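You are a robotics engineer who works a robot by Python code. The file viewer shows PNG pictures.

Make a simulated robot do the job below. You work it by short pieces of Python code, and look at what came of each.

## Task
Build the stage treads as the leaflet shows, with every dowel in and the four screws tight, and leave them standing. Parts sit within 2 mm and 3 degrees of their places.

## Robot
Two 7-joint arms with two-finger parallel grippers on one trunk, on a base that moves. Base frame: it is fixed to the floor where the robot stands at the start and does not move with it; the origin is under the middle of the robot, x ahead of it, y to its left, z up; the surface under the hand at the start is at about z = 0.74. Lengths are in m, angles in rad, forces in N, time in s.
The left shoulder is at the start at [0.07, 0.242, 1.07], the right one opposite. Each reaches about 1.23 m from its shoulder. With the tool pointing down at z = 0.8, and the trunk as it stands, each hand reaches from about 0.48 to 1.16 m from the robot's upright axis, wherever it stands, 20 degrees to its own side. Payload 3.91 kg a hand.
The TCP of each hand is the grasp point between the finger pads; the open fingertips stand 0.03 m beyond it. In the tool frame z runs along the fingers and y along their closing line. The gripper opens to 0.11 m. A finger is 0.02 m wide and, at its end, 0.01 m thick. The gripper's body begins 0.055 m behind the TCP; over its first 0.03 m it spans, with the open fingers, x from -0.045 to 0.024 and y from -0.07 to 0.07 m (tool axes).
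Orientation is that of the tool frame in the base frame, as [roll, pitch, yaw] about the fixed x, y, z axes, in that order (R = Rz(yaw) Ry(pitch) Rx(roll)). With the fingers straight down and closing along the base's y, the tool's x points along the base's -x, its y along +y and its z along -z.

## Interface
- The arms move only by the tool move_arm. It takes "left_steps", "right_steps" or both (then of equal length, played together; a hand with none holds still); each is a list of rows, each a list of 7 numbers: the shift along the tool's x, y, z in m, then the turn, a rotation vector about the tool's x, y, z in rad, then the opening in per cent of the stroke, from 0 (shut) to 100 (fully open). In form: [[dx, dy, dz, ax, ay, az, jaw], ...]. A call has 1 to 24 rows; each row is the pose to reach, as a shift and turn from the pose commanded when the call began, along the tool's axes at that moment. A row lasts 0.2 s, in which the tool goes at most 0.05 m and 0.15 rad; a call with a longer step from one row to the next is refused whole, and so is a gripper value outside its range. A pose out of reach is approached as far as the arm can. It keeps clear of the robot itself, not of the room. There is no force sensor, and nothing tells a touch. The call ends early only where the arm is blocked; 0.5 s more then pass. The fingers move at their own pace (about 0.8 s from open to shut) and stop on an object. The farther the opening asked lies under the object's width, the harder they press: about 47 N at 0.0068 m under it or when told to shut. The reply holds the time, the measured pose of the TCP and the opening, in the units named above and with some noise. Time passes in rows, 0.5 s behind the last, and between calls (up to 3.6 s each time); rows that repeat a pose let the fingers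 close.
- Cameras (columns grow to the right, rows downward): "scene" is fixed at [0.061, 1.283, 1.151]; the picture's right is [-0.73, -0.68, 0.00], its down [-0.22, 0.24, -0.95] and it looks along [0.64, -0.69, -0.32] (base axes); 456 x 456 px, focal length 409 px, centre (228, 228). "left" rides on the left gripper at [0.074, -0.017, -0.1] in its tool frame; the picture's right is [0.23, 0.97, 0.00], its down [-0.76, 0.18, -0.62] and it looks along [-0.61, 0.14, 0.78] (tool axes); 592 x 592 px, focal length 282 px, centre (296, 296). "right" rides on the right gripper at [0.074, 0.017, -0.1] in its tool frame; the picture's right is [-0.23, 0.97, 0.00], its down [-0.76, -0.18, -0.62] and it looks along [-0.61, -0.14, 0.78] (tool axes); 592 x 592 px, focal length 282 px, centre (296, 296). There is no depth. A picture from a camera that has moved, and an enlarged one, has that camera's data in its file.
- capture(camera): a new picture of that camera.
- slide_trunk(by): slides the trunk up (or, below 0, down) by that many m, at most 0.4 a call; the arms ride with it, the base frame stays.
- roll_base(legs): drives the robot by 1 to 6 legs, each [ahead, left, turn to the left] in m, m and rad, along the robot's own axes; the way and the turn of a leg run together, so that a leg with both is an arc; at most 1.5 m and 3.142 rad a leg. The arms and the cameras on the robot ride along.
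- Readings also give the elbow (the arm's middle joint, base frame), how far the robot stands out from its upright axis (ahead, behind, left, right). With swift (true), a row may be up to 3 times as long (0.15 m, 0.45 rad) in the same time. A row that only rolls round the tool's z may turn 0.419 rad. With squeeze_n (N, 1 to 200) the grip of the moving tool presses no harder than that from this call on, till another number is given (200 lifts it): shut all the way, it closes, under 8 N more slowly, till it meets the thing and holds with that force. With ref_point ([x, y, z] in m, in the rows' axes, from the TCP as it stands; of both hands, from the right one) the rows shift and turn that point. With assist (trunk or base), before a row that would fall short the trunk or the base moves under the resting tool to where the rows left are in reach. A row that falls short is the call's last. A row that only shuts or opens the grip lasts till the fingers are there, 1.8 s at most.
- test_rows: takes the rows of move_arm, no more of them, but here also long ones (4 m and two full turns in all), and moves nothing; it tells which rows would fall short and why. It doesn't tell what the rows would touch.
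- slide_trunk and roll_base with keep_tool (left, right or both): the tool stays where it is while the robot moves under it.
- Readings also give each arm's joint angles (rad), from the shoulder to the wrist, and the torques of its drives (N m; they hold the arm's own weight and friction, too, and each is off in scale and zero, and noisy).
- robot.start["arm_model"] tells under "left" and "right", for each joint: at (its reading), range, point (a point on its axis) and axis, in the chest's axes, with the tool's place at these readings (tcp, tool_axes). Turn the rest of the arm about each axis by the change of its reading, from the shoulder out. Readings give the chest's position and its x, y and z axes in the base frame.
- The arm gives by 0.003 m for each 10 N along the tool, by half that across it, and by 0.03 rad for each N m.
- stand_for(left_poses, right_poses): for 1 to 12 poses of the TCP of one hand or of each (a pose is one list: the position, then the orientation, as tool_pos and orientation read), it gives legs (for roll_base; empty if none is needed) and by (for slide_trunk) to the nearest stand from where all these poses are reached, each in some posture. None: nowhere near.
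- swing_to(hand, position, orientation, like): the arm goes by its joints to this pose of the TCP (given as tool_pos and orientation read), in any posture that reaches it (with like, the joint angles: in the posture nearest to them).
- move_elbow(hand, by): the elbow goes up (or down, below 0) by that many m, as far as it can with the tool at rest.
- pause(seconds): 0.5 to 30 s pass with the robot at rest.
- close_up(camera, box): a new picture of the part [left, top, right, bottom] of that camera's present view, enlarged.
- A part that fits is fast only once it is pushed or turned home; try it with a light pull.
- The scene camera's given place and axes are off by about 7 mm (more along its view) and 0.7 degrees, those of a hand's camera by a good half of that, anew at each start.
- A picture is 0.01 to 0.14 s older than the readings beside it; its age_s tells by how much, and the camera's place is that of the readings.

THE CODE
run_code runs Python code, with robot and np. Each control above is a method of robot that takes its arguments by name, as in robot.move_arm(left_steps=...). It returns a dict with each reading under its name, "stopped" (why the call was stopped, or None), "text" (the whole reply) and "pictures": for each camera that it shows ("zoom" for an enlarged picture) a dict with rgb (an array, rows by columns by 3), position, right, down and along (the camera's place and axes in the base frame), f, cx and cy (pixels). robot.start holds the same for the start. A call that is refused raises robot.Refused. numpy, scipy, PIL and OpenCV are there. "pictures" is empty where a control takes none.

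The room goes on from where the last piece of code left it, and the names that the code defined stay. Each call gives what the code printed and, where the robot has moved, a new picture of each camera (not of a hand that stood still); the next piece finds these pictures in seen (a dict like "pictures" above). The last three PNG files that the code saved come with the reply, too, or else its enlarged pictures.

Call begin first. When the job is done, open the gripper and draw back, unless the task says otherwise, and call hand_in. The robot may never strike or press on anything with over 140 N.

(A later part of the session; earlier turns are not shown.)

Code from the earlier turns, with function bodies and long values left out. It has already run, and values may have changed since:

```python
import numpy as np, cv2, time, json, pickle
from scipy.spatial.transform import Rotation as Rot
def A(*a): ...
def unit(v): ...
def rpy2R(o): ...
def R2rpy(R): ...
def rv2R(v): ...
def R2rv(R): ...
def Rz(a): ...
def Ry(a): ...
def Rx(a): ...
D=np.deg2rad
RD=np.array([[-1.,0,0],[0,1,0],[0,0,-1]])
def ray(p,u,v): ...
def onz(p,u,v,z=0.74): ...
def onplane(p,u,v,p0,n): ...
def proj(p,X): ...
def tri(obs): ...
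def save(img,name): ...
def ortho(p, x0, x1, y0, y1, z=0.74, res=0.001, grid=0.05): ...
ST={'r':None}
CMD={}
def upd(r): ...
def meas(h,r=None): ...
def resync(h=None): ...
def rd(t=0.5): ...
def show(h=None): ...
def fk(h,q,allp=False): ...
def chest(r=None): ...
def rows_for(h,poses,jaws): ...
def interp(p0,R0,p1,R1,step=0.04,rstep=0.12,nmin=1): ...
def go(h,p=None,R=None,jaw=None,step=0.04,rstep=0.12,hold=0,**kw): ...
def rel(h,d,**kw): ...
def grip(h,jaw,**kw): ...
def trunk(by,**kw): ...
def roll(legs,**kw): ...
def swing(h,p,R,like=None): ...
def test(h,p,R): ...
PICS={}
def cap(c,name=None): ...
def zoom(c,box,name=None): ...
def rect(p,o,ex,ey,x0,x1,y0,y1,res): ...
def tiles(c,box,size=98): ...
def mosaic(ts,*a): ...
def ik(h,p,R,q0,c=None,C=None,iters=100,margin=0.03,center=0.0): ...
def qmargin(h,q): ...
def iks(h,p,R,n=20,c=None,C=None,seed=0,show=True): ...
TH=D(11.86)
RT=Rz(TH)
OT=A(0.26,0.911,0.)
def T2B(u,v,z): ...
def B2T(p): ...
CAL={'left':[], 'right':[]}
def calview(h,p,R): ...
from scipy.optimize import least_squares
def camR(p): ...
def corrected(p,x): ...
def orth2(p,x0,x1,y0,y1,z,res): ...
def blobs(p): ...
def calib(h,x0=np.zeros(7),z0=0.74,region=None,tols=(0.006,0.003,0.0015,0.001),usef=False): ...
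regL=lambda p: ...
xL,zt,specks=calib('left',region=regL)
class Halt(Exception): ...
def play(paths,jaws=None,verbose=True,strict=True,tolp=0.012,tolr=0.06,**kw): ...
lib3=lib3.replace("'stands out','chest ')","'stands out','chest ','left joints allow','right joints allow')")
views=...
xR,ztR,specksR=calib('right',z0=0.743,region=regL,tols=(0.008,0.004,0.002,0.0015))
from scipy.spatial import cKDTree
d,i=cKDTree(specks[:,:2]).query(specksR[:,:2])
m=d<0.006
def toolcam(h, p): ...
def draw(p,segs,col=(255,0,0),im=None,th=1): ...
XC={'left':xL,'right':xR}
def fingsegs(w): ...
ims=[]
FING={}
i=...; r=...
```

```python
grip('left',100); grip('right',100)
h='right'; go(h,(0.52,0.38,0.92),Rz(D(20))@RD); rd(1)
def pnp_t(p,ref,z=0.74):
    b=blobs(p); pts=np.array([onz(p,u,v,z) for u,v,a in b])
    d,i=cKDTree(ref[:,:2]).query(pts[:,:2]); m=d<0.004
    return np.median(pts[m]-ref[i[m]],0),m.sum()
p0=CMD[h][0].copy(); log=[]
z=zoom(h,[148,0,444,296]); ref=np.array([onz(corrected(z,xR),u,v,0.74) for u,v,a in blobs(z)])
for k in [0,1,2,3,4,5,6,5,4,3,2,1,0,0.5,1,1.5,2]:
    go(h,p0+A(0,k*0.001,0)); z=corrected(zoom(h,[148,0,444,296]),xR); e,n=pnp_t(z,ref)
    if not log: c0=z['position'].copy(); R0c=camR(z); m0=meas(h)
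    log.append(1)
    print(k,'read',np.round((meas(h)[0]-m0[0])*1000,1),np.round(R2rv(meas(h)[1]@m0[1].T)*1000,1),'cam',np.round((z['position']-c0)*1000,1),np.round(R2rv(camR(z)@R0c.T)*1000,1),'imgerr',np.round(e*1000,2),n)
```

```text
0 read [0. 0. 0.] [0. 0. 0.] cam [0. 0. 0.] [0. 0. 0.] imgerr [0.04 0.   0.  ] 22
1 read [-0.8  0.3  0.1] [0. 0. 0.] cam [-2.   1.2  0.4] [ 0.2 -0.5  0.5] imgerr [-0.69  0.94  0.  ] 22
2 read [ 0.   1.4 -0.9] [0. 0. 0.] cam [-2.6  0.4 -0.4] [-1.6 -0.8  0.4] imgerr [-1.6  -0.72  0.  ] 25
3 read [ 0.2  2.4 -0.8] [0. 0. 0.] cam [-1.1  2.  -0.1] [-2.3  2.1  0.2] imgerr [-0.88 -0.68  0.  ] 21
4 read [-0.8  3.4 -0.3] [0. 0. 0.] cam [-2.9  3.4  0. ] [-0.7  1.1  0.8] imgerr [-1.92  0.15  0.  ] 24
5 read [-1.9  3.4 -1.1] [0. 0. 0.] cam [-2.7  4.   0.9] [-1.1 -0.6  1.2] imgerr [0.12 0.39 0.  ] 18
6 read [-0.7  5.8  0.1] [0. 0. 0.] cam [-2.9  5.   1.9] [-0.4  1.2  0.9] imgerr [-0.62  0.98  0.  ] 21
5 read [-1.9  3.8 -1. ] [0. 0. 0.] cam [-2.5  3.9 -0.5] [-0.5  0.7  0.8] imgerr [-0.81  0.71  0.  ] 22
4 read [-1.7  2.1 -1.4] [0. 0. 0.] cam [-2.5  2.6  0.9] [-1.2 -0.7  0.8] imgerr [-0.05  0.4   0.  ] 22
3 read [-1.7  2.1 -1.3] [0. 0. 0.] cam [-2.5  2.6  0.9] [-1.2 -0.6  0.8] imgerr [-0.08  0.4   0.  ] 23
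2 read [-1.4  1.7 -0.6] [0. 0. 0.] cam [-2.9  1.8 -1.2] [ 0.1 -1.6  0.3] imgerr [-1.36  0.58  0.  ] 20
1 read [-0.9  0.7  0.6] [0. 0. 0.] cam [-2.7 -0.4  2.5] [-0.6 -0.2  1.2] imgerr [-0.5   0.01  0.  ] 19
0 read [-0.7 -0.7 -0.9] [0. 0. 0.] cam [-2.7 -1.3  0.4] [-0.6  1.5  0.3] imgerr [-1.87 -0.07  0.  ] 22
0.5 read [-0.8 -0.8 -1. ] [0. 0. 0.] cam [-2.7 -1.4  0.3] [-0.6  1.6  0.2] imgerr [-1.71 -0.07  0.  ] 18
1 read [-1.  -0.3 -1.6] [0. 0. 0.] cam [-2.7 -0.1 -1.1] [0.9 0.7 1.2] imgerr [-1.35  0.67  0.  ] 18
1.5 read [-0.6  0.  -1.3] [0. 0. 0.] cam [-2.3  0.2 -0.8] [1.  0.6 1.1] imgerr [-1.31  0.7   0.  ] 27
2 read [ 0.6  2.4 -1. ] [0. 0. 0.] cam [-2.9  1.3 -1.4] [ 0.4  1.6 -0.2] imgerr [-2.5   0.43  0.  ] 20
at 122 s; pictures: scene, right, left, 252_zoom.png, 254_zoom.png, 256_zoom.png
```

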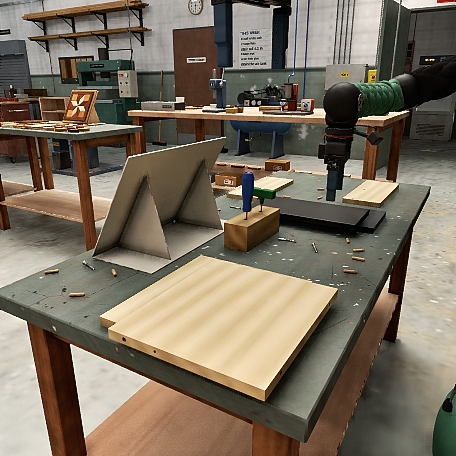

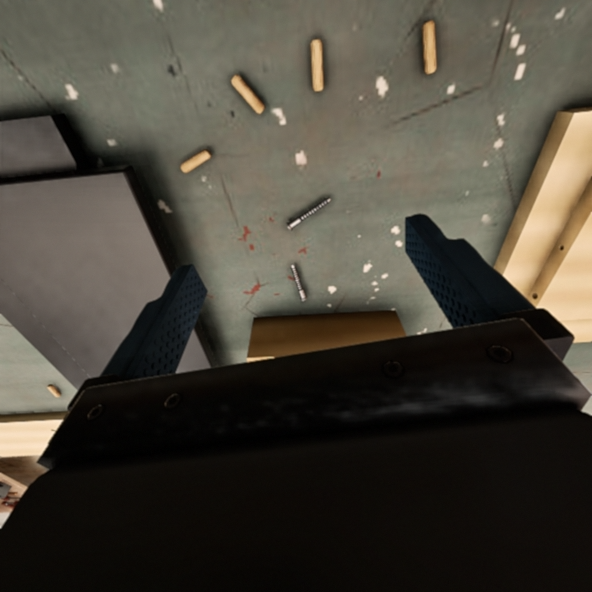

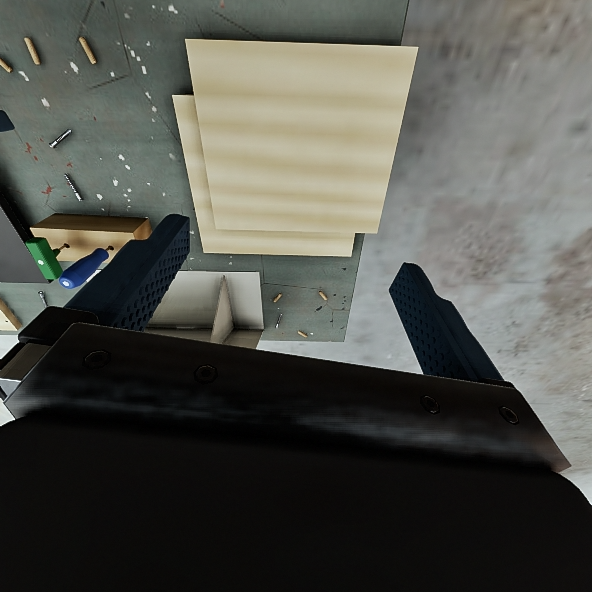

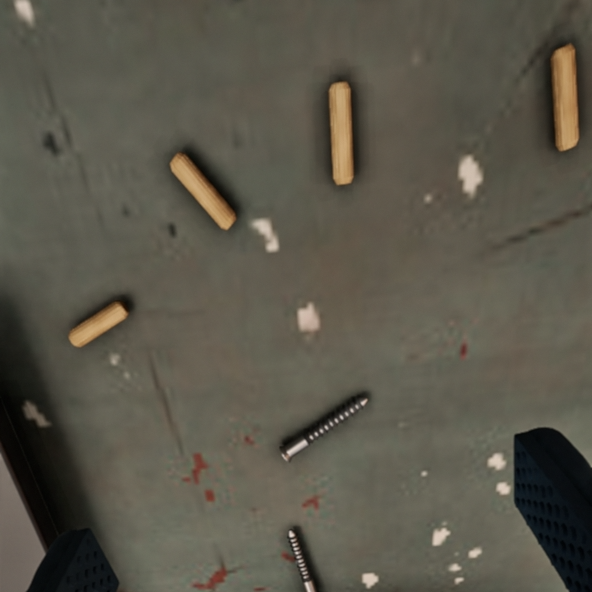

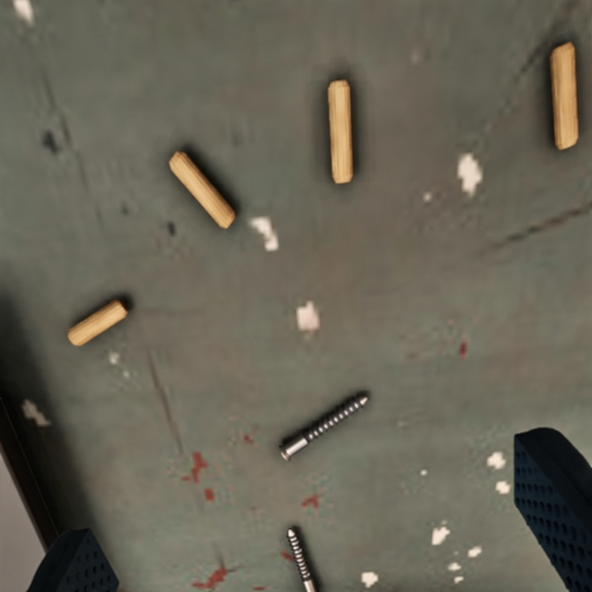

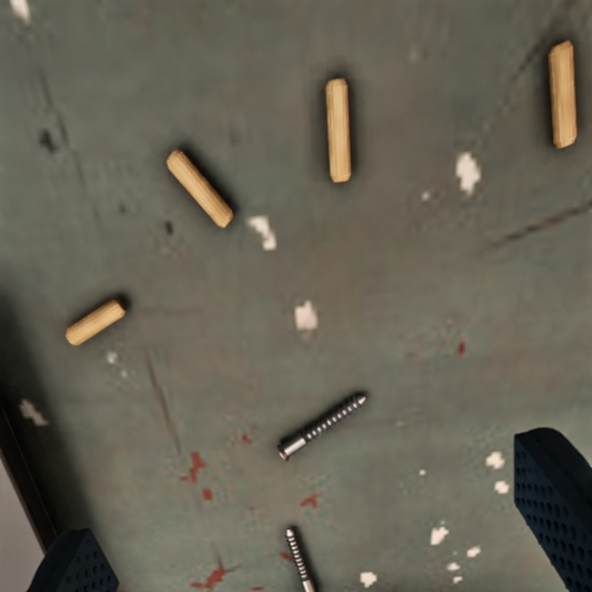

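```python
h='right'; p0=CMD[h][0].copy()
z0=corrected(zoom(h,[148,0,444,296]),xR); ref=np.array([onz(z0,u,v,0.74) for u,v,a in blobs(z0)])
def fixedpose(z,z0,dp):
    q=dict(z0); q['rgb']=z['rgb']; q['position']=z0['position']+dp; return q
for d in [(0,.5,0),(0,1,0),(0,2,0),(0,4,0),(0,3.5,0),(0,3,0),(0,2,0),(0,0,0),(.5,0,0),(1,0,0),(3,0,0),(2.5,0,0),(2,0,0),(0,0,0),(20,0,0),(0,0,0),(0,-30,0),(0,0,0),(0,0,40),(0,0,0)]:
    d=np.array(d)*1e-3; go(h,p0+d); z=zoom(h,[148,0,444,296]); e,n=pnp_t(fixedpose(z,z0,d),ref)
    rd(1.0); z=zoom(h,[148,0,444,296]); e2,n=pnp_t(fixedpose(z,z0,d),ref)
    print(d*1000,'true-cmd',np.round(-e[:2]*1000,2),np.round(-e2[:2]*1000,2),n,np.round(R2rv(meas(h)[1]@CMD[h][1].T)*1000,1))
save(np.zeros((8,8,3)),'blank')
```

```text
[0.  0.5 0. ] true-cmd [-0.22  0.61] [-0.22  0.61] 15 [ 4.5 -4.8 -5.5]
[0. 1. 0.] true-cmd [-0.21  0.09] [-0.22  0.12] 16 [ 4.5 -4.8 -5.5]
[0. 2. 0.] true-cmd [ 0.36 -0.54] [ 0.26 -0.5 ] 16 [ 4.5 -4.8 -5.5]
[0. 4. 0.] true-cmd [-0.45 -0.04] [0.06 0.38] 15 [ 4.5 -4.8 -5.5]
[0.  3.5 0. ] true-cmd [ 0.01 -0.43] [ 0.43 -0.24] 16 [ 4.5 -4.8 -5.5]
[0. 3. 0.] true-cmd [0.43 0.25] [0.47 0.21] 15 [ 4.5 -4.8 -5.5]
[0. 2. 0.] true-cmd [-0.5  -0.38] [-0.66 -0.2 ] 16 [ 4.5 -4.8 -5.5]
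[0. 0. 0.] true-cmd [-0.12  0.22] [-0.12  0.23] 17 [ 4.5 -4.8 -5.5]
[0.5 0.  0. ] true-cmd [-0.58  0.24] [-0.57  0.23] 16 [ 4.5 -4.8 -5.5]
[1. 0. 0.] true-cmd [ 0.07 -0.12] [-0.01 -0.09] 17 [ 4.5 -4.8 -5.5]
[3. 0. 0.] true-cmd [-0.27  0.24] [0.03 0.42] 16 [ 4.5 -4.8 -5.5]
[2.5 0.  0. ] true-cmd [0.12 0.14] [0.26 0.11] 16 [ 4.5 -4.8 -5.5]
[2. 0. 0.] true-cmd [-0.74  0.36] [-0.27  0.74] 16 [ 4.5 -4.8 -5.5]
[0. 0. 0.] true-cmd [-0.58  0.21] [-0.41  0.28] 17 [ 3.2 -4.2 -3.5]
[20.  0.  0.] true-cmd [-1.02  1.02] [-0.84  0.61] 15 [ 3.2 -4.2 -3.5]
[0. 0. 0.] true-cmd [-0.23  0.36] [-0.77  1.  ] 15 [ 3.2 -4.2 -4.5]
[  0. -30.   0.] true-cmd [-0.22 -0.91] [-0.49 -0.45] 13 [ 1.6 -2.6 -3.5]
[0. 0. 0.] true-cmd [-1.14 -0.87] [-0.63 -1.33] 16 [ 0.8 -4.  -2.5]
[ 0.  0. 40.] true-cmd [-0.21 -1.28] [-0.15 -1.15] 14 [ 0.8 -4.  -2.5]
[0. 0. 0.] true-cmd [-0.61 -0.93] [-0.13 -0.76] 17 [ 0.8 -4.  -2.5]
at 154 s; pictures: scene, blank.png
```

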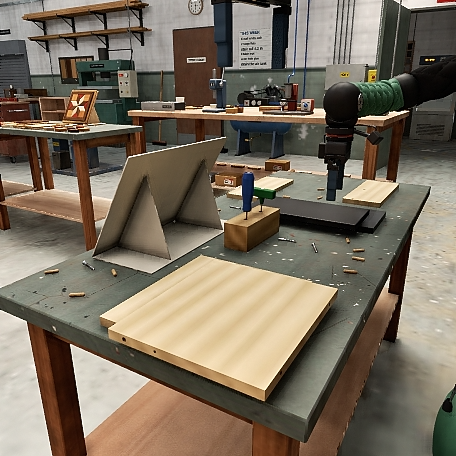

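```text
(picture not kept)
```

```python
NOM={}
for h in CAL:
    ps=[];Rs=[]
    for f,zs,(P,R) in CAL[h]:
        ps.append(R.T@(f['position']-P)); Rs.append(R.T@camR(f))
    print(h,np.mean(ps,0),np.std(ps,0),Rot.from_matrix(Rs).mean().as_matrix().T, np.std([R2rv(r@Rs[0].T) for r in Rs],0))
sg={'left':-1,'right':1}
for h in CAL:
    s=sg[h]; al=unit([-0.6063,-s*0.1418,0.7825]); ri=unit([-s*0.1418,0.6063,0]); NOM[h]=(A(0.074,s*0.0173,-0.1),np.array([ri,np.cross(al,ri),al]).T); print(NOM[h][1].T)
# tracks
obs=[]
views=[(h,i) for h in CAL for i in range(len(CAL[h]))]
for vi,(h,i) in enumerate(views):
    for z in CAL[h][i][1]:
        c=corrected(z,XC[h])
        for u,v,a in blobs(z):
            P=onz(c,u,v,zt if h=='left' else ztR)
            if regL(P): obs.append((vi,(u-z['cx'])/z['f'],(v-z['cy'])/z['f'],P[0],P[1]))
obs=np.array(obs); used=np.zeros(len(obs),bool); tracks=[]
pts=obs[:,3:]; tr=cKDTree(pts); nb=tr.query_ball_point(pts,0.0035)
for i in np.argsort([-len(n) for n in nb]):
    idx=np.array([j for j in nb[i] if not used[j]],int)
    if used[i] or len(idx)<5 or len(set(obs[idx,0]))<len(idx): continue
    used[idx]=True; tracks.append(idx)
ids=np.concatenate(tracks); tid=np.concatenate([[k]*len(t) for k,t in enumerate(tracks)]); vid=obs[ids,0].astype(int); print(len(tracks),len(ids))
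fo=[('left',100,-1,(230,87),1),('left',100,-1,(231,225),-1),('left',100,1,(229,100),1),('left',100,1,(167,214),-1),('left',20,-1,(223,110),1),('left',20,1,(231,118),1),('left',20,1,(189,243),-1),
('right',100,-1,(187,118),1),('right',100,-1,(248,230),-1),('right',100,1,(175,98),1),('right',100,1,(175,236),-1),('right',20,-1,(188,109),1),('right',20,-1,(228,236),-1),('right',20,1,(195,108),1)]
nv=len(views); nt=len(tracks)
def mount(h,x): p,R=NOM[h]; return p+x[:3], R@rv2R(x[3:6])
def res(y,split=False):
    M={'left':mount('left',y[0:6]),'right':mount('right',y[6:12])}; ztab=y[12]; fx,fz,fd,fxc=y[13:17]
    V=y[17:17+6*nv].reshape(-1,6); S=np.c_[y[17+6*nv:].reshape(-1,2),np.full(nt,ztab)]
    r1=[];r2=[];cp=[];cR=[]
    for vi,(h,i) in enumerate(views):
        f,_,(P,R)=CAL[h][i]; Pt=P+V[vi,:3]; Rt=rv2R(V[vi,3:])@R
        r1.append(np.r_[V[vi,:3]/0.0006,V[vi,3:]/0.002])
        r2.append(np.r_[(Pt+Rt@NOM[h][0]-f['position'])/0.0008,R2rv(Rt@NOM[h][1]@camR(f).T)/0.001])
        cp.append(Pt+Rt@M[h][0]); cR.append(Rt@M[h][1])
    cp=np.array(cp);cR=np.array(cR); X=np.einsum('nji,nj->ni',cR[vid],S[tid]-cp[vid])
    r3=(X[:,:2]/X[:,2:]-obs[ids,1:3])*564/0.5
    r4=[]
    for h,j,s,(u,v),sx in fo:
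        z,w=FING[h,j,s]; X=M[h][1].T@(A(fxc+sx*fx,s*(w/2+fd),fz)-M[h][0])
        r4.append((X[:2]/X[2]*z['f']+A(z['cx'],z['cy'])-A(u+.5,v+.5)*1.48)/2.5)
    if split: return np.array(r1),np.array(r2),r3,np.array(r4),S
    return np.r_[np.ravel(r1),np.ravel(r2),r3.ravel(),np.ravel(r4),fxc/0.001]
y0=np.r_[np.zeros(12),0.74,0.01,0.03,0,0,np.zeros(6*nv),np.array([pts[t].mean(0) for t in tracks]).ravel()]
t=time.time(); s=least_squares(res,y0,loss='soft_l1',x_scale=1e-3,max_nfev=30); print(time.time()-t)
print(np.round(s.x[:17]*1000,2)); r1,r2,r3,r4,SPK=res(s.x,True)
cov=np.linalg.inv(s.jac.T@s.jac); print(np.round(np.sqrt(np.diag(cov))[:17]*1000,2))
for a in (r1,r2): print(a[:12].mean(0).round(2),a[:12].std(0).round(2),a[12:].mean(0).round(2),a[12:].std(0).round(2))
print(r3.std(0),np.median(np.abs(r3)),r4.round(1).tolist())
BA=s.x.copy()
```

```text
left [ 0.0741 -0.0172 -0.1004] [0.0014 0.0007 0.0008] [[ 0.2276  0.9738 -0.0006]
 [-0.7618  0.1777 -0.6229]
 [-0.6065  0.1422  0.7823]] [0.0012 0.0014 0.001 ]
right [ 0.074   0.0172 -0.1   ] [0.0007 0.0012 0.0006] [[-0.2263  0.9741 -0.0004]
 [-0.7618 -0.1773 -0.6231]
 [-0.607  -0.1407  0.7821]] [0.0015 0.0017 0.001 ]
[[ 0.2277  0.9737  0.    ]
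 [-0.7619  0.1782 -0.6227]
 [-0.6063  0.1418  0.7825]]
[[-0.2277  0.9737  0.    ]
 [-0.7619 -0.1782 -0.6227]
 [-0.6063 -0.1418  0.7825]]
41 591
26.491239547729492
[  0.64  -0.91   2.39  -0.85  -2.84   0.77   1.43  -0.67   0.81   4.78   0.24   7.35 738.7    9.62  31.53   0.83   0.05]
[0.38 0.19 0.92 0.66 1.   1.17 0.39 0.18 0.92 0.7  1.04 1.13 1.03 0.1  0.97 0.13 0.39]
[-0.47 -0.48  0.3   0.09 -0.09 -0.07] [0.96 0.7  0.87 0.39 0.59 0.38] [-0.37 -0.42 -0.05  0.27 -0.3   0.52] [0.99 1.11 0.79 0.44 0.59 0.47]
[ 0.54  0.53 -0.33  0.21  0.24  0.02] [0.83 0.54 0.56 0.44 0.51 0.49] [ 0.22  0.34  0.01  0.16  0.33 -0.27] [0.67 0.46 0.58 0.53 0.69 0.8 ]
[1.4662 2.5566] 0.15234503415317396 [[-0.6, -0.3], [-0.8, 1.1], [-0.0, -0.1], [-0.3, -0.3], [-0.1, 0.7], [0.4, -0.4], [1.1, -1.5], [-0.0, 0.1], [0.1, 0.3], [-0.3, 1.1], [-0.2, 1.7], [0.0, 0.2], [0.1, -2.9], [-0.6, -1.0]]
at 154 s; pictures: none, as the robot has not moved
```

```python
def res2(y): return np.r_[res(y),(y[12]-0.74)/0.0001]
s=least_squares(res2,BA,loss='soft_l1',x_scale=1e-3,max_nfev=8); BA=s.x.copy(); print(np.round(BA[:17]*1000,2)); SPK=res(BA,True)[4]
MNT={'left':mount('left',BA[:6]),'right':mount('right',BA[6:12])}
pickle.dump({'MNT':MNT,'NOM':NOM,'SPK':SPK},open('/workdir/calib.pkl','wb'))
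lib4=r'''
def camR(p): 
    M=np.array([p['right'],p['down'],p['along']]).T; U,_,V=np.linalg.svd(M); return U@V
def setpose(p,pos,R):
    q=dict(p); q['position']=np.array(pos); q['right'],q['down'],q['along']=R[:,0],R[:,1],R[:,2]; return q
def fix(h,p):
    if h=='scene': return p
    Rc=camR(p)@NOM[h][1].T; Pm,Rm=meas(h)
    e=R2rv(Rm@Rc.T)
    Rt=rv2R(e*0.25)@Rc; Pc=np.array(p['position'])-Rt@NOM[h][0]
    Pt=0.4*Pc+0.6*Pm
    if np.linalg.norm(Pc-Pm)>0.006 or np.linalg.norm(e)>0.015: Pt,Rt=Pc,Rc
    q=setpose(p,Pt+Rt@MNT[h][0],Rt@MNT[h][1]); q['tool']=(Pt,Rt); q['hand']=h
    return q
def pic(h,name=None):
    p=fix(h,cap(h))
    if name: PICS[name]=p
    return p
def zpic(h,box,name=None):
    p=fix(h,zoom(h,box))
    if name: PICS[name]=p
    return p
def zat(h,X,size=98,name=None,full=None):
    f=full or pic(h); c=proj(f,X); n=456 if h=='scene' else 592
    x=int(np.clip(c[0]-size/2,0,n-size)); y=int(np.clip(c[1]-size/2,0,n-size))
    return zpic(h,[x,y,x+size,y+size],name)
def intool(p):
    h=p['hand']; return setpose(p,*MNT[h])
def draw(p,segs,col=(255,0,0),im=None,th=1):
    im=np.ascontiguousarray(p['rgb']).copy() if im is None else im
    for a,b in segs:
        a=np.array(a,float); b=np.array(b,float)
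        da=(a-p['position'])@p['along']; db=(b-p['position'])@p['along']
        if max(da,db)<0.01: continue
        if da<0.01: a=a+(b-a)*(0.01-da)/(db-da)
        if db<0.01: b=b+(a-b)*(0.01-db)/(da-db)
        u=np.clip((proj(p,a)-0.5)*16,-1e7,1e7).astype(int); v=np.clip((proj(p,b)-0.5)*16,-1e7,1e7).astype(int)
        cv2.line(im,tuple(map(int,u)),tuple(map(int,v)),col,th,cv2.LINE_AA,4)
    return im
def selfmask(h,p):
    # True where the picture is not covered by the own open gripper
    H,W=p['rgb'].shape[:2]; k=282.2/p['f']
    u=(np.arange(W)+.5-p['cx'])*k+296; v=(np.arange(H)+.5-p['cy'])*k+296
    m=np.ones((592,592),np.uint8)
    poly=np.array([(0,592),(0,350),(20,305),(62,300),(125,236),(145,232),(168,208),(194,210),(194,255),(150,328),(410,362),(385,290),(402,256),(424,260),(458,298),(520,378),(592,460),(592,592)])
    if h=='right': poly=np.c_[592-poly[:,0],poly[:,1]]
    cv2.fillPoly(m,[poly.astype(np.int32)],0)
    return m[np.clip(v.astype(int),0,591)][:,np.clip(u.astype(int),0,591)]>0
def tortho(ps,u0,u1,v0,v1,z=0.74,res=0.001,grid=0.05):
    # table-frame top view: up=+u, left=+v
    us=u1-res*(np.arange(int(round((u1-u0)/res)))+.5); vs=v1-res*(np.arange(int(round((v1-v0)/res)))+.5)
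    U,V=np.meshgrid(us,vs,indexing='ij'); P=np.stack([U,V,np.full_like(U,z)],-1)@RT.T+OT
    out=np.zeros(U.shape+(3,),np.uint8); best=np.zeros(U.shape)
    for p in ps:
        uv=proj(p,P).astype(np.float32); H,W=p['rgb'].shape[:2]; d=P-p['position']; dist=np.linalg.norm(d,axis=-1)
        m=(uv[...,0]>1)&(uv[...,0]<W-1)&(uv[...,1]>1)&(uv[...,1]<H-1)&((d@p['along'])>0)
        if 'hand' in p: m&=cv2.remap(selfmask(p['hand'],p).astype(np.uint8),uv[...,0],uv[...,1],cv2.INTER_NEAREST)>0
        sc=m*(np.abs(d[...,2])/dist)**4*p['f']/dist
        src=np.ascontiguousarray(p['rgb'])
        im=cv2.remap(src,uv[...,0]-.5,uv[...,1]-.5,cv2.INTER_CUBIC); k=sc>best; out[k]=im[k]; best[k]=sc[k]
    if grid:
        for u in np.arange(np.ceil(u0/grid)*grid,u1,grid):
            r=int((u1-u)/res); cv2.putText(out,'%g'%round(u,3),(2,r+4),0,0.38,(255,255,0),1)
            for v in np.arange(np.ceil(v0/grid)*grid,v1,grid): cv2.circle(out,(int((v1-v)/res),r),1,(255,0,0),-1)
        for v in np.arange(np.ceil(v0/grid)*grid,v1,grid): cv2.putText(out,'%g'%round(v,3),(int((v1-v)/res)-14,12),0,0.38,(255,255,0),1)
    return out
def quad(h):
    return [zpic(h,b) for b in ([0,0,200,200],[196,0,396,200],[392,0,592,200],[0,180,200,380],[196,180,396,380],[392,180,592,380])]
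def RDT(yaw=0): return Rz(TH+D(yaw))@RD
'''
open('/workdir/lib4.py','w').write(lib4); exec(lib4)
SV=[]
go('right',(0.55,0.3,1.1))
for u,v in [(0.2,-0.8),(0.2,-1.08),(0.2,-1.35),(0.5,-1.3),(0.55,-1.0),(0.55,-0.8)]:
    go('right',T2B(u,v,1.08),RDT(13)); rd(0.5); SV+=quad('right')
save(tortho(SV,-0.05,0.75,-1.55,-0.35,res=0.001),'sv')
```

```text
[  0.41  -0.91   1.85  -0.85  -2.85   0.83   1.2   -0.67   0.28   4.78   0.19   7.37 739.98   9.61  30.96   0.82  -0.16]
at 171 s; pictures: scene, right, sv.png
```

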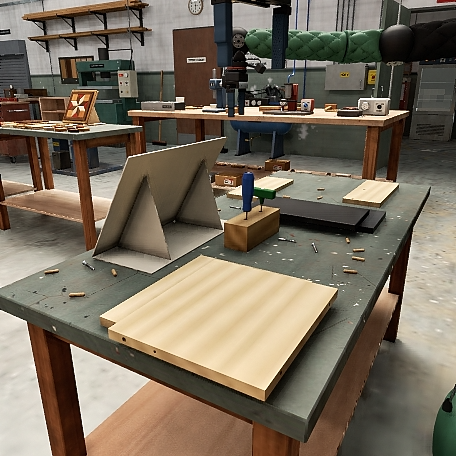

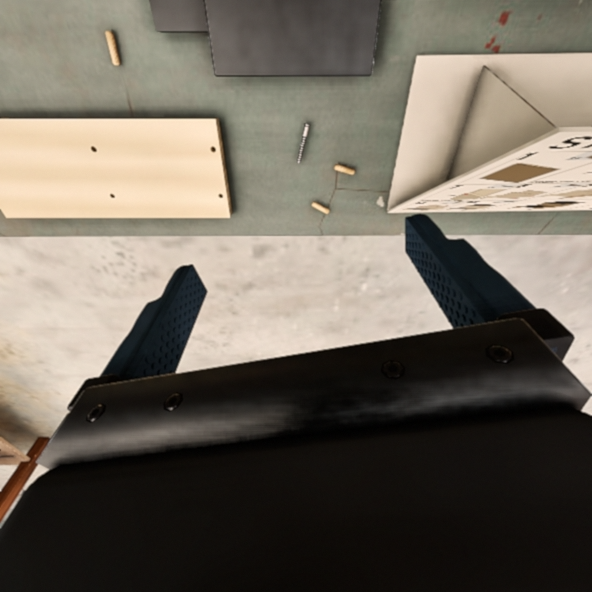

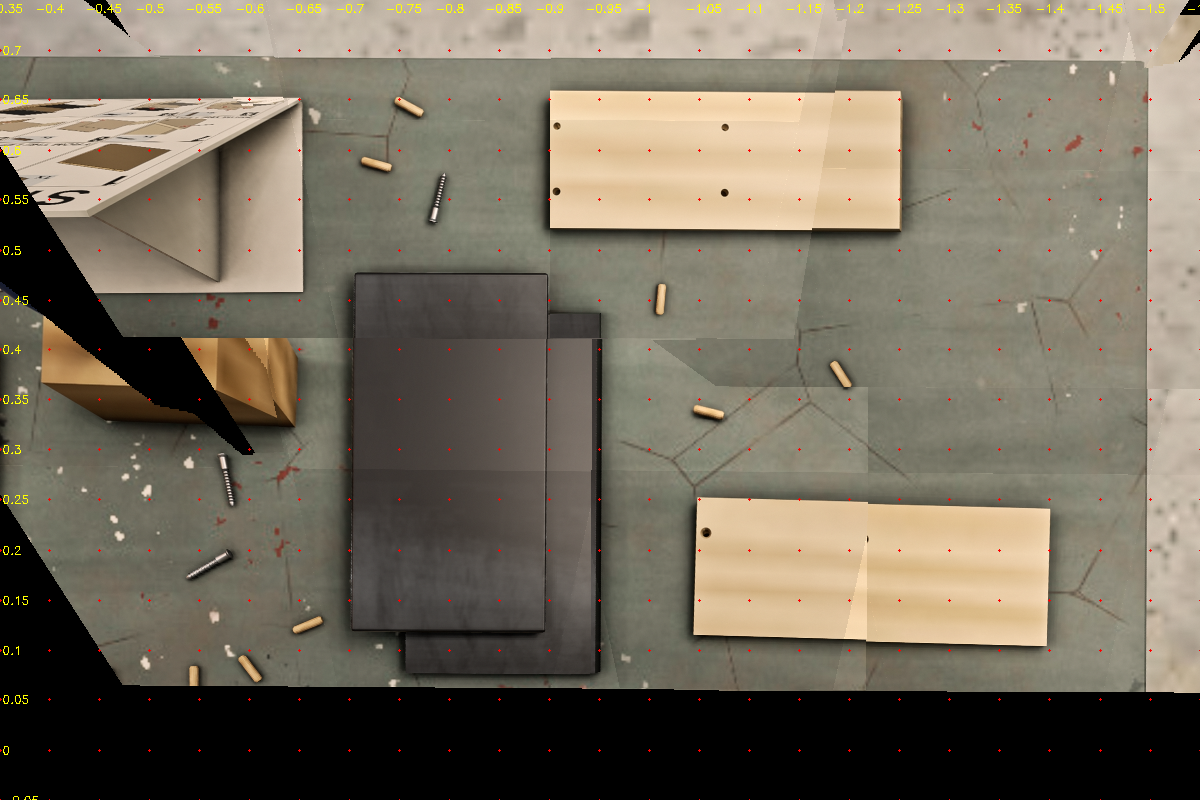

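```python
go('right',T2B(0.2,-1.1,1.12),RDT(13))
SVL=[]
for u,v,z in [(0.12,-0.15,1.1),(0.3,-0.12,1.12),(0.55,-0.08,1.12),(0.3,-0.15,1.12),(0.12,-0.5,1.05)]:
    go('left',T2B(u,v,z),RDT(-13)); rd(0.5); SVL+=quad('left')
save(tortho(SVL,-0.05,0.75,-0.8,0.1,res=0.001),'svl')
go('left',T2B(0.17,-0.55,0.95),RDT(-13)); rd(0.5)
f=pic('left')
a=zat('left',T2B(0.18,-0.56,0.743),60,full=f); b=zat('left',T2B(0.36,-0.53,0.85),180,full=f)
save(np.hstack([a['rgb'],b['rgb']]),'z')
```

```text
at 192 s; pictures: scene, right, left, svl.png, z.png
```

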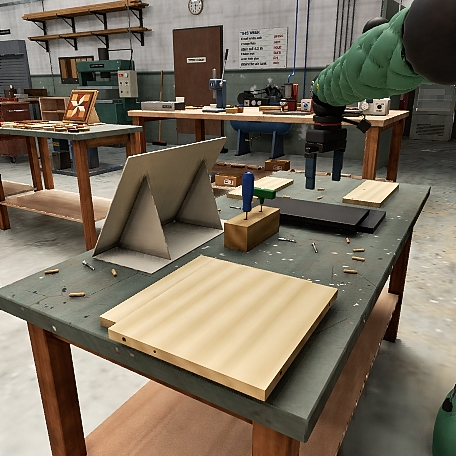

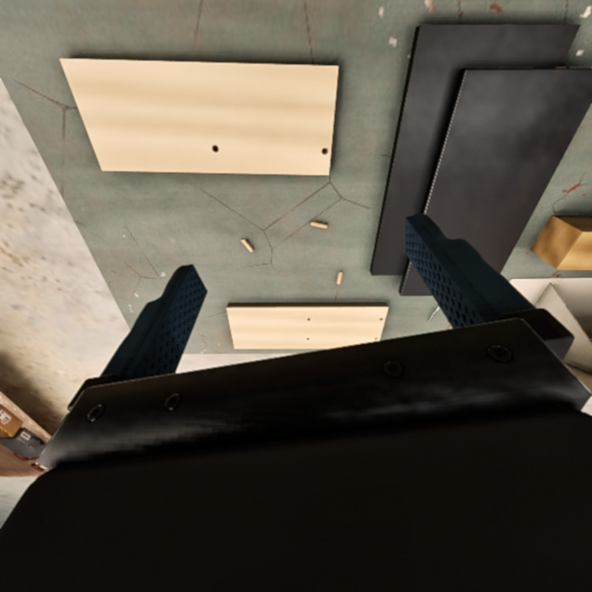

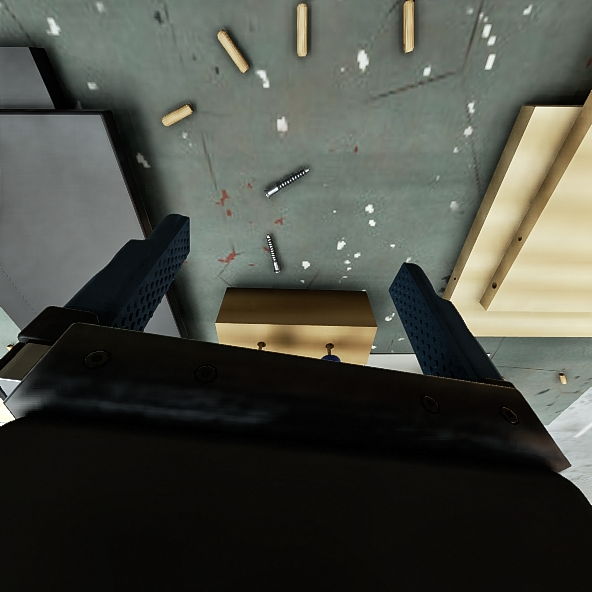

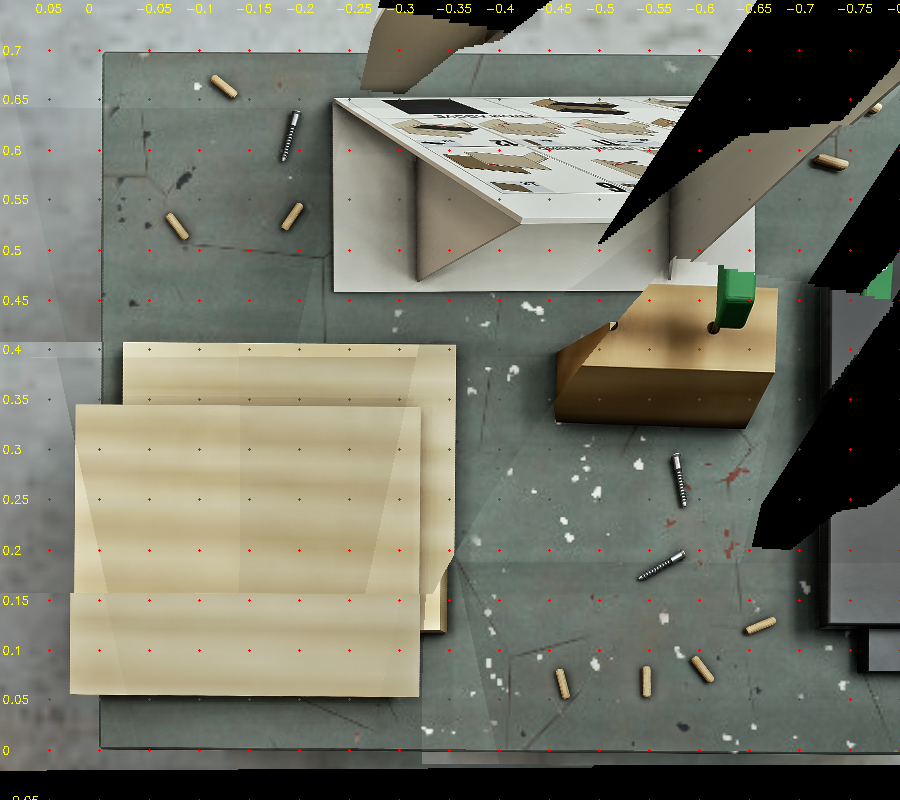

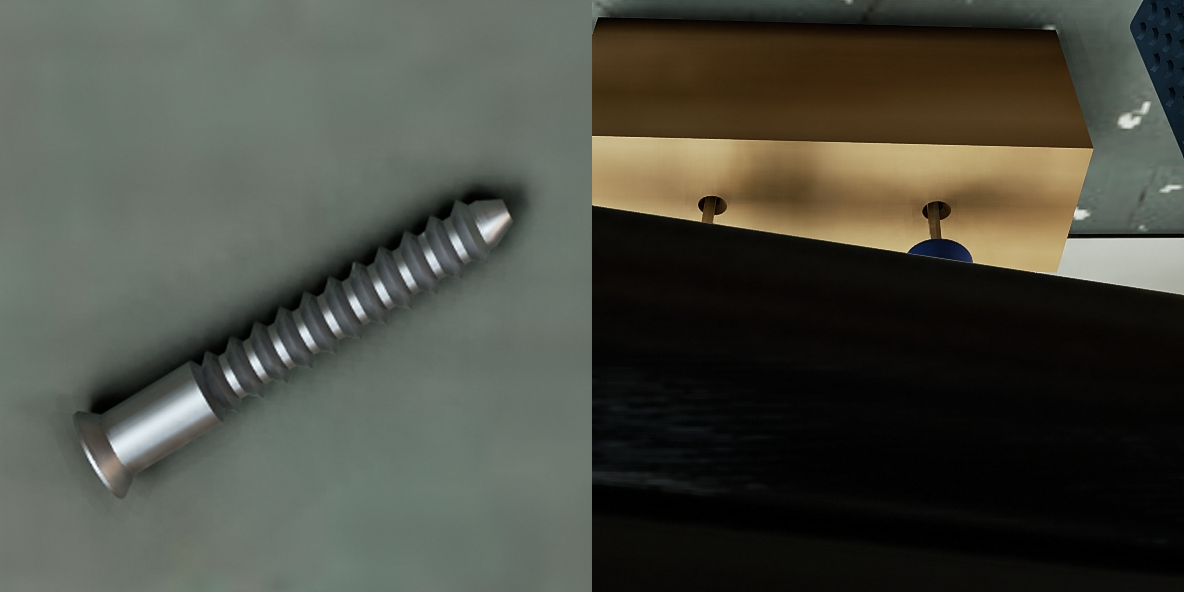

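```python
lib5=r'''
from scipy.optimize import least_squares
from scipy.ndimage import map_coordinates, gaussian_filter1d
def box_edges(c,R,dims,cam=None):
    hd=np.array(dims)/2; out=[]
    lc=None if cam is None else R.T@(np.array(cam)-c)
    for ax in range(3):
        a,b=(ax+1)%3,(ax+2)%3
        for sa in(-1,1):
            for sb in(-1,1):
                p=np.zeros(3); p[a]=sa*hd[a]; p[b]=sb*hd[b]; q=p.copy(); p[ax]=-hd[ax]; q[ax]=hd[ax]
                vis=True if lc is None else (sa*lc[a]>hd[a] or sb*lc[b]>hd[b])
                out.append((c+R@p,c+R@q,vis))
    return out
def hit_box(cam,P,c,R,dims,eps=0.0015):
    o=R.T@(cam-c); d=(P-cam)@R; hd=np.array(dims)/2-eps*0.3
    with np.errstate(divide='ignore',invalid='ignore'):
        t1=(-hd-o)/d; t2=(hd-o)/d
    tn=np.minimum(t1,t2).max(-1); tf=np.maximum(t1,t2).min(-1)
    return (tn<tf)&(tn<1-eps/np.linalg.norm(d,axis=-1))&(tf>0)
def bsegs(boxes,p,n=40):
    out=[]
    for i,(c,R,d) in enumerate(boxes):
        for a,b,vis in box_edges(c,R,d,p['position']):
            if not vis: continue
            P=a+(b-a)*np.linspace(0,1,n+1)[:,None]; M=(P[1:]+P[:-1])/2; ok=np.ones(n,bool)
            for j,bx in enumerate(boxes):
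                if j!=i: ok&=~hit_box(p['position'],M,*bx)
            out+=[(P[k],P[k+1]) for k in range(n) if ok[k]]
    return out
def gimg(p):
    if '_g' not in p: p['_g']=cv2.GaussianBlur(np.sqrt(p['rgb'].astype(np.float32)+4)*16,(0,0),0.8)
    return p['_g']
def mask_of(p):
    if '_m' not in p: p['_m']=selfmask(p['hand'],p) if 'hand' in p else np.ones(p['rgb'].shape[:2],bool)
    return p['_m']
def find_edges(p,P,T,rng,minG=3.0):
    # P points, T tangents (3D); rng search range in m. returns idx, normals, found pixel
    dep=(P-p['position'])@p['along']; ok=dep>0.02
    uv=proj(p,P); t=proj(p,P+T*1e-4)-uv; t/=np.linalg.norm(t,axis=1)[:,None]+1e-12; n=np.c_[-t[:,1],t[:,0]]
    H,W=p['rgb'].shape[:2]; k=np.maximum(rng*p['f']/np.maximum(dep,0.02),2.0)
    ok&=(uv[:,0]>k+3)&(uv[:,0]<W-k-3)&(uv[:,1]>k+3)&(uv[:,1]<H-k-3)
    idx=np.where(ok)[0]
    if len(idx): idx=idx[mask_of(p)[uv[idx,1].astype(int),uv[idx,0].astype(int)]]
    if not len(idx): return idx,n[idx],uv[idx],np.zeros(0)
    K=int(np.ceil(k[idx].max()))+2; s=np.arange(-K,K+.01,0.5); g=gimg(p); prof=0
    for o in(-2,0,2):
        Q=uv[idx,None,:]+s[None,:,None]*n[idx,None,:]+o*t[idx,None,:]-0.5
        prof=prof+cv2.remap(g,Q[...,0].astype(np.float32),Q[...,1].astype(np.float32),cv2.INTER_LINEAR,borderMode=cv2.BORDER_REPLICATE)/3
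    G=np.linalg.norm(np.gradient(prof,0.5,axis=1),axis=2)/1.732
    Gw=G*(np.abs(s)[None]<=k[idx,None])*(1-0.4*(s[None]/k[idx,None])**2)
    j=np.clip(Gw.argmax(1),1,len(s)-2); r=np.arange(len(idx)); a,b,c=G[r,j-1],G[r,j],G[r,j+1]
    good=(b>=a)&(b>=c)&(b>minG); off=s[j]+0.5*np.clip(0.5*(a-c)/(a-2*b+c-1e-9),-1,1)
    return idx[good],n[idx][good],(uv[idx]+off[:,None]*n[idx])[good],b[good]
def fitboxes(ps,model,x0,sig,rngs=(0.006,0.003,0.0015,0.001),occl=(),spacing=0.004,minG=3.0,quiet=False,camsig=0.0,edgeok=None):
    # model(x)-> list of (c,R,dims); sig prior sigmas; camsig: per-view shift prior
    x=np.array(x0,float); x0=x.copy(); sig=np.array(sig,float); nx=len(x)
    keys=[]; gi=[]
    for p in ps:
        k=tuple(np.round(p['position'],3))
        for i,kk in enumerate(keys):
            if np.linalg.norm(np.array(kk)-k)<0.003: gi.append(i); break
        else: keys.append(k); gi.append(len(keys)-1)
    sh=np.zeros((len(keys),3))
    for rng in rngs:
        bx=model(x); obs=[]
        for pi,p in enumerate(ps):
            L=[];B=[];T=[];P=[]
            for bi,(c,R,d) in enumerate(bx):
                for a,b,vis in box_edges(c,R,d,p['position']):
                    if not vis: continue
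                    ln=np.linalg.norm(b-a); m=max(3,int(ln/spacing)); f=(np.arange(m)+.5)/m; f=f[(f*ln>0.002)&((1-f)*ln>0.002)]
                    Q=a+(b-a)*f[:,None]; ok=np.ones(len(Q),bool)
                    for j,o in enumerate(list(bx)+list(occl)):
                        if j!=bi: ok&=~hit_box(p['position'],Q,*o)
                    if edgeok: ok&=edgeok(Q,p)
                    Q=Q[ok]; P.append(Q); L.append(((Q-c)@R)/np.array(d)); B+= [bi]*len(Q); T.append(np.tile((b-a)/ln,(len(Q),1)))
            P=np.vstack(P);L=np.vstack(L);B=np.array(B);T=np.vstack(T)
            if not len(P): continue
            idx,n,uv,G=find_edges(p,P-sh[gi[pi]],T,rng,minG)
            if len(idx): obs.append((pi,B[idx],L[idx],n,uv,((P[idx]-p['position'])@p['along'])/p['f']))
        def res(y):
            bx=model(y[:nx]); S=y[nx:].reshape(-1,3) if camsig else sh; out=[]
            cs=np.array([b[0] for b in bx]);Rs=np.array([b[1] for b in bx]);ds=np.array([b[2] for b in bx])
            for pi,B,L,n,uv,sc in obs:
                P=cs[B]+np.einsum('nij,nj->ni',Rs[B],L*ds[B])-S[gi[pi]]
                e=((proj(ps[pi],P)-uv)*n).sum(1)*sc/(rng*0.2)
                out.append(np.sign(e)*np.sqrt(np.log1p(e*e))*rng*0.2/0.0006)
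            return np.concatenate(out+[(y[:nx]-x0)/sig]+([y[nx:]/camsig] if camsig else []))
        s=least_squares(res,np.r_[x,sh.ravel()] if camsig else x,x_scale=1e-3,max_nfev=15); x=s.x[:nx]
        if camsig: sh=s.x[nx:].reshape(-1,3)
    N=sum(len(o[1]) for o in obs); r=s.fun[:N]*0.6
    sd=np.sqrt(np.diag(np.linalg.inv(s.jac.T@s.jac)))[:nx]
    if not quiet: print('fit n',N,'med mm %.3f'%np.median(np.abs(r)),'sd',np.round(sd*1000,2))
    return x
def flatbox(u,v,yaw,du,dv,z0,t): return (T2B(u,v,z0+t/2),RT@Rz(yaw),A(du,dv,t))
'''
open('/workdir/lib5.py','w').write(lib5); exec(lib5)
TH=D(11.53); RT=Rz(TH); OT=A(0.262,0.9114,0)
save(tortho(SV+SVL,-0.03,0.72,-1.52,0.05,z=0.757,res=0.00125),'all')
m1=lambda x:[flatbox(x[0],x[1],x[2],x[3],x[4],0.74,x[5])]
for nm,x0 in [('R1',[0.186,-1.218,-0.025,0.131,0.338,0.017]),('R2',[0.592,-1.077,0,0.131,0.338,0.017])]:
    x=fitboxes(SV,m1,x0,[.01,.01,.05,.01,.01,.003],camsig=0.0007); print(nm,x); globals()['x'+nm]=x
```

```text
fit n 504 med mm 0.060 sd [0.42 4.48 0.35 0.15 8.95 0.33]
R1 [ 0.181  -1.215  -0.0214  0.1323  0.3395  0.0177]
fit n 951 med mm 0.053 sd [0.34 0.31 0.28 0.17 0.43 0.11]
R2 [ 0.5892 -1.0753 -0.0023  0.1305  0.3467  0.017 ]
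at 192 s; pictures: all.png
```

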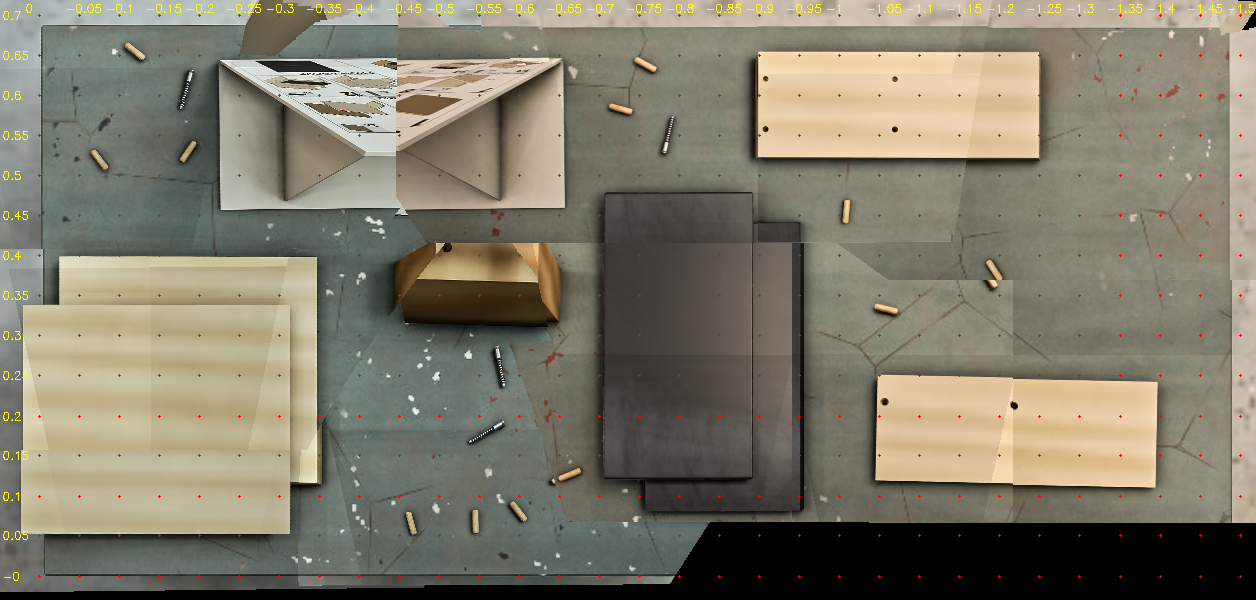

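```python
RG=(0.012,0.006,0.003,0.0015,0.001)
for nm,x0 in [('R1',[0.181,-1.219,-0.022,0.131,0.35,0.018]),('R2',[0.589,-1.073,0,0.131,0.35,0.018])]:
    x=fitboxes(SV,m1,x0,[.01,.01,.05,.01,.01,.003],rngs=RG[1:],camsig=0.0007); print(nm,x); globals()['x'+nm]=x
m2=lambda x:[flatbox(x[0],x[1],x[2],x[6],x[7],0.74,x[8]),flatbox(x[3],x[4],x[5],x[9],x[10],0.74+x[8],x[8])]
CL=[fix0 for fix0 in SVL]
xP=fitboxes(SVL,m2,[0.255,-0.186,0,0.197,-0.15,0,0.272,0.32,0.018,0.272,0.32],[.01,.01,.05]*2+[.01,.01,.003,.01,.01],rngs=RG,camsig=0.0007); print(xP)
xT=fitboxes(SV,m2,[0.26,-0.85,0,0.298,-0.797,0,0.355,0.19,0.018,0.35,0.178],[.01,.01,.05]*2+[.01,.01,.003,.01,.01],rngs=RG[1:],camsig=0.0007,minG=1.5); print(xT)
def ov(p,boxes,size=None):
    im=draw(p,bsegs(boxes,p)); return im if size is None else cv2.resize(im,(size,size),interpolation=cv2.INTER_AREA)
save(np.hstack([ov(SV[i],m1(xR1)+m2(xT)) for i in (6,7,8)]),'a')
save(np.hstack([ov(SVL[i],m2(xP)) for i in (1,2,26)]),'b')
```

```text
fit n 592 med mm 0.057 sd [0.41 0.43 0.33 0.15 0.39 0.28]
R1 [ 0.1809 -1.2202 -0.0215  0.1322  0.3499  0.0177]
fit n 1244 med mm 0.044 sd [0.33 0.29 0.23 0.11 0.24 0.11]
R2 [ 0.5887 -1.0733 -0.0021  0.1324  0.3502  0.017 ]
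fit n 1571 med mm 0.064 sd [0.37 0.36 0.36 0.36 0.36 0.31 0.26 0.26 0.1  0.25 0.27]
[ 0.2581 -0.1851 -0.0023  0.1933 -0.145  -0.0021  0.2811  0.3226  0.0179  0.281   0.3225]
fit n 1197 med mm 0.070 sd [0.3  0.33 0.4  0.3  0.33 0.39 0.32 0.25 0.09 0.31 0.18]
[ 0.2607 -0.8534  0.0005  0.3015 -0.7981  0.0007  0.3596  0.1918  0.0167  0.3566  0.1786]
at 192 s; pictures: a.png, b.png
```

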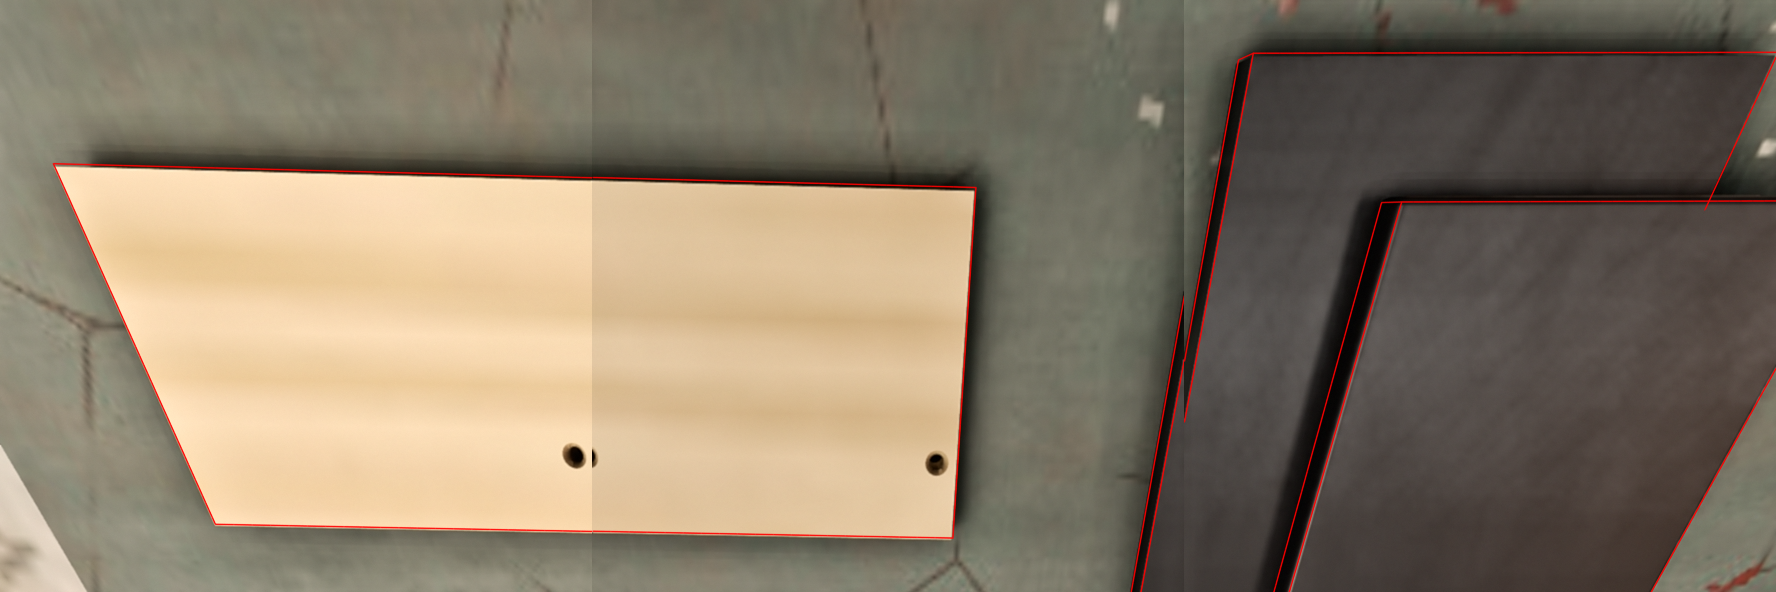

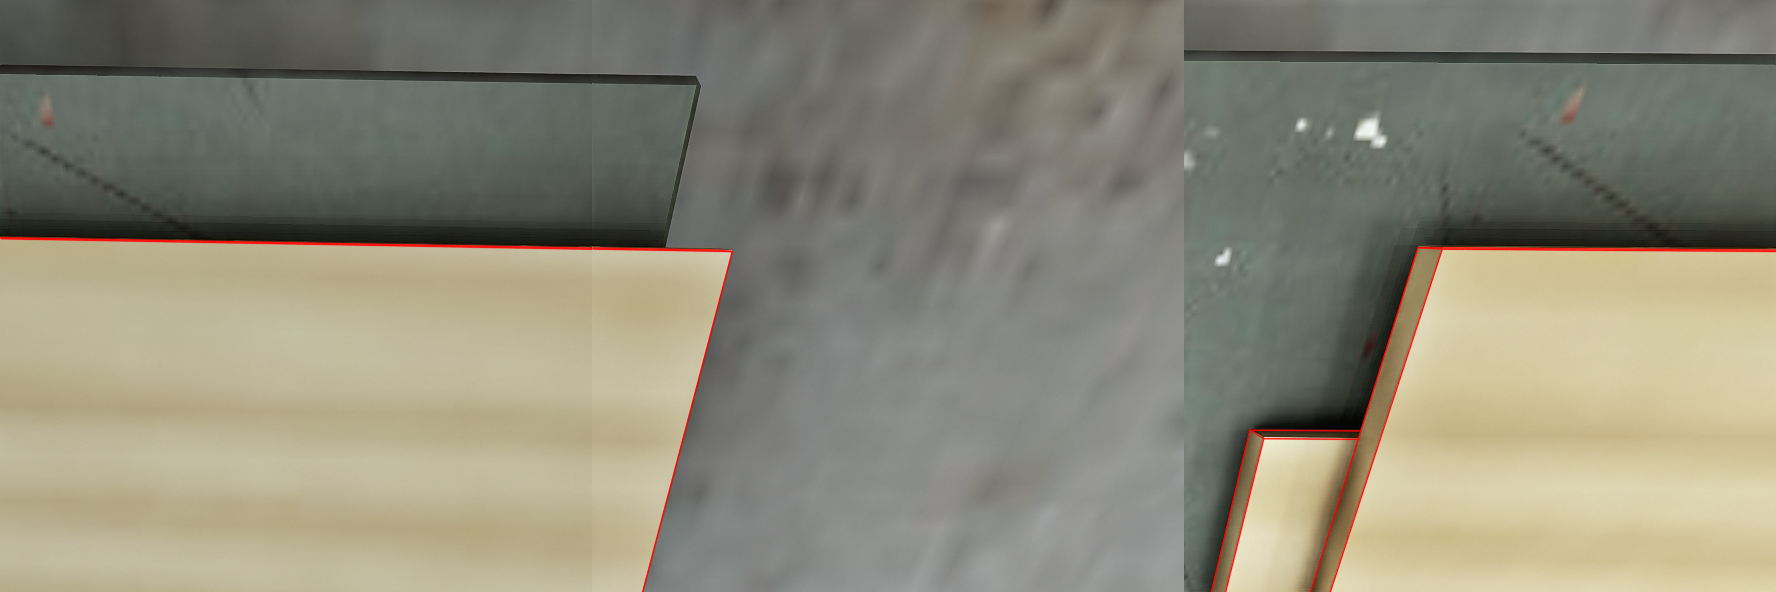

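```python
def RL(head,elev,roll=0):
    # tool pointing along table heading `head` (deg, 0=+u, 90=+v), `elev` deg below horizontal; camera on top/front
    return Rz(TH+D(head))@Ry(D(elev+90))@Rz(np.pi)@Rz(D(roll))
print(RL(0,90)@A(1,0,0), RL(0,0)@A(1,0,0), RL(0,0)@A(0,0,1), RDT(0)@A(1,0,0))
```

```text
[0.9798 0.1999 0.    ] [-0.  0.  1.] [0.9798 0.1999 0.    ] [-0.9798 -0.1999  0.    ]
at 192 s; pictures: none, as the robot has not moved
```

```python
TV=[]
for v in(-0.60,-0.48):
    go('left',T2B(0.12,v,0.95),RL(0,55,180)); rd(); f=pic('left'); z=zat('left',T2B(0.355,-0.545,0.86),230,full=f); TV.append(z)
save(np.hstack([t['rgb'] for t in TV]),'a'); show('left')
```

```text
off left [ 0.003   0.0012 -0.0017] [-0.0042  0.0235 -0.0043]
off left [0.0007 0.0025 0.0015] [-0.0048  0.0254 -0.0064]
left pos [0.4759 0.4678 0.9517] rpy [ 179.9   33.5 -168.7] w 0.1096 q [ 0.44  1.67 -1.06  2.48  0.45 -0.97  1.48] elb [0.08 0.78 1.34]
t 195.9 base [-0.0022, -0.0001, -0.004] chest [0.009, 0.0028, 1.3133] stopped None
at 196 s; pictures: scene, left, a.png
```

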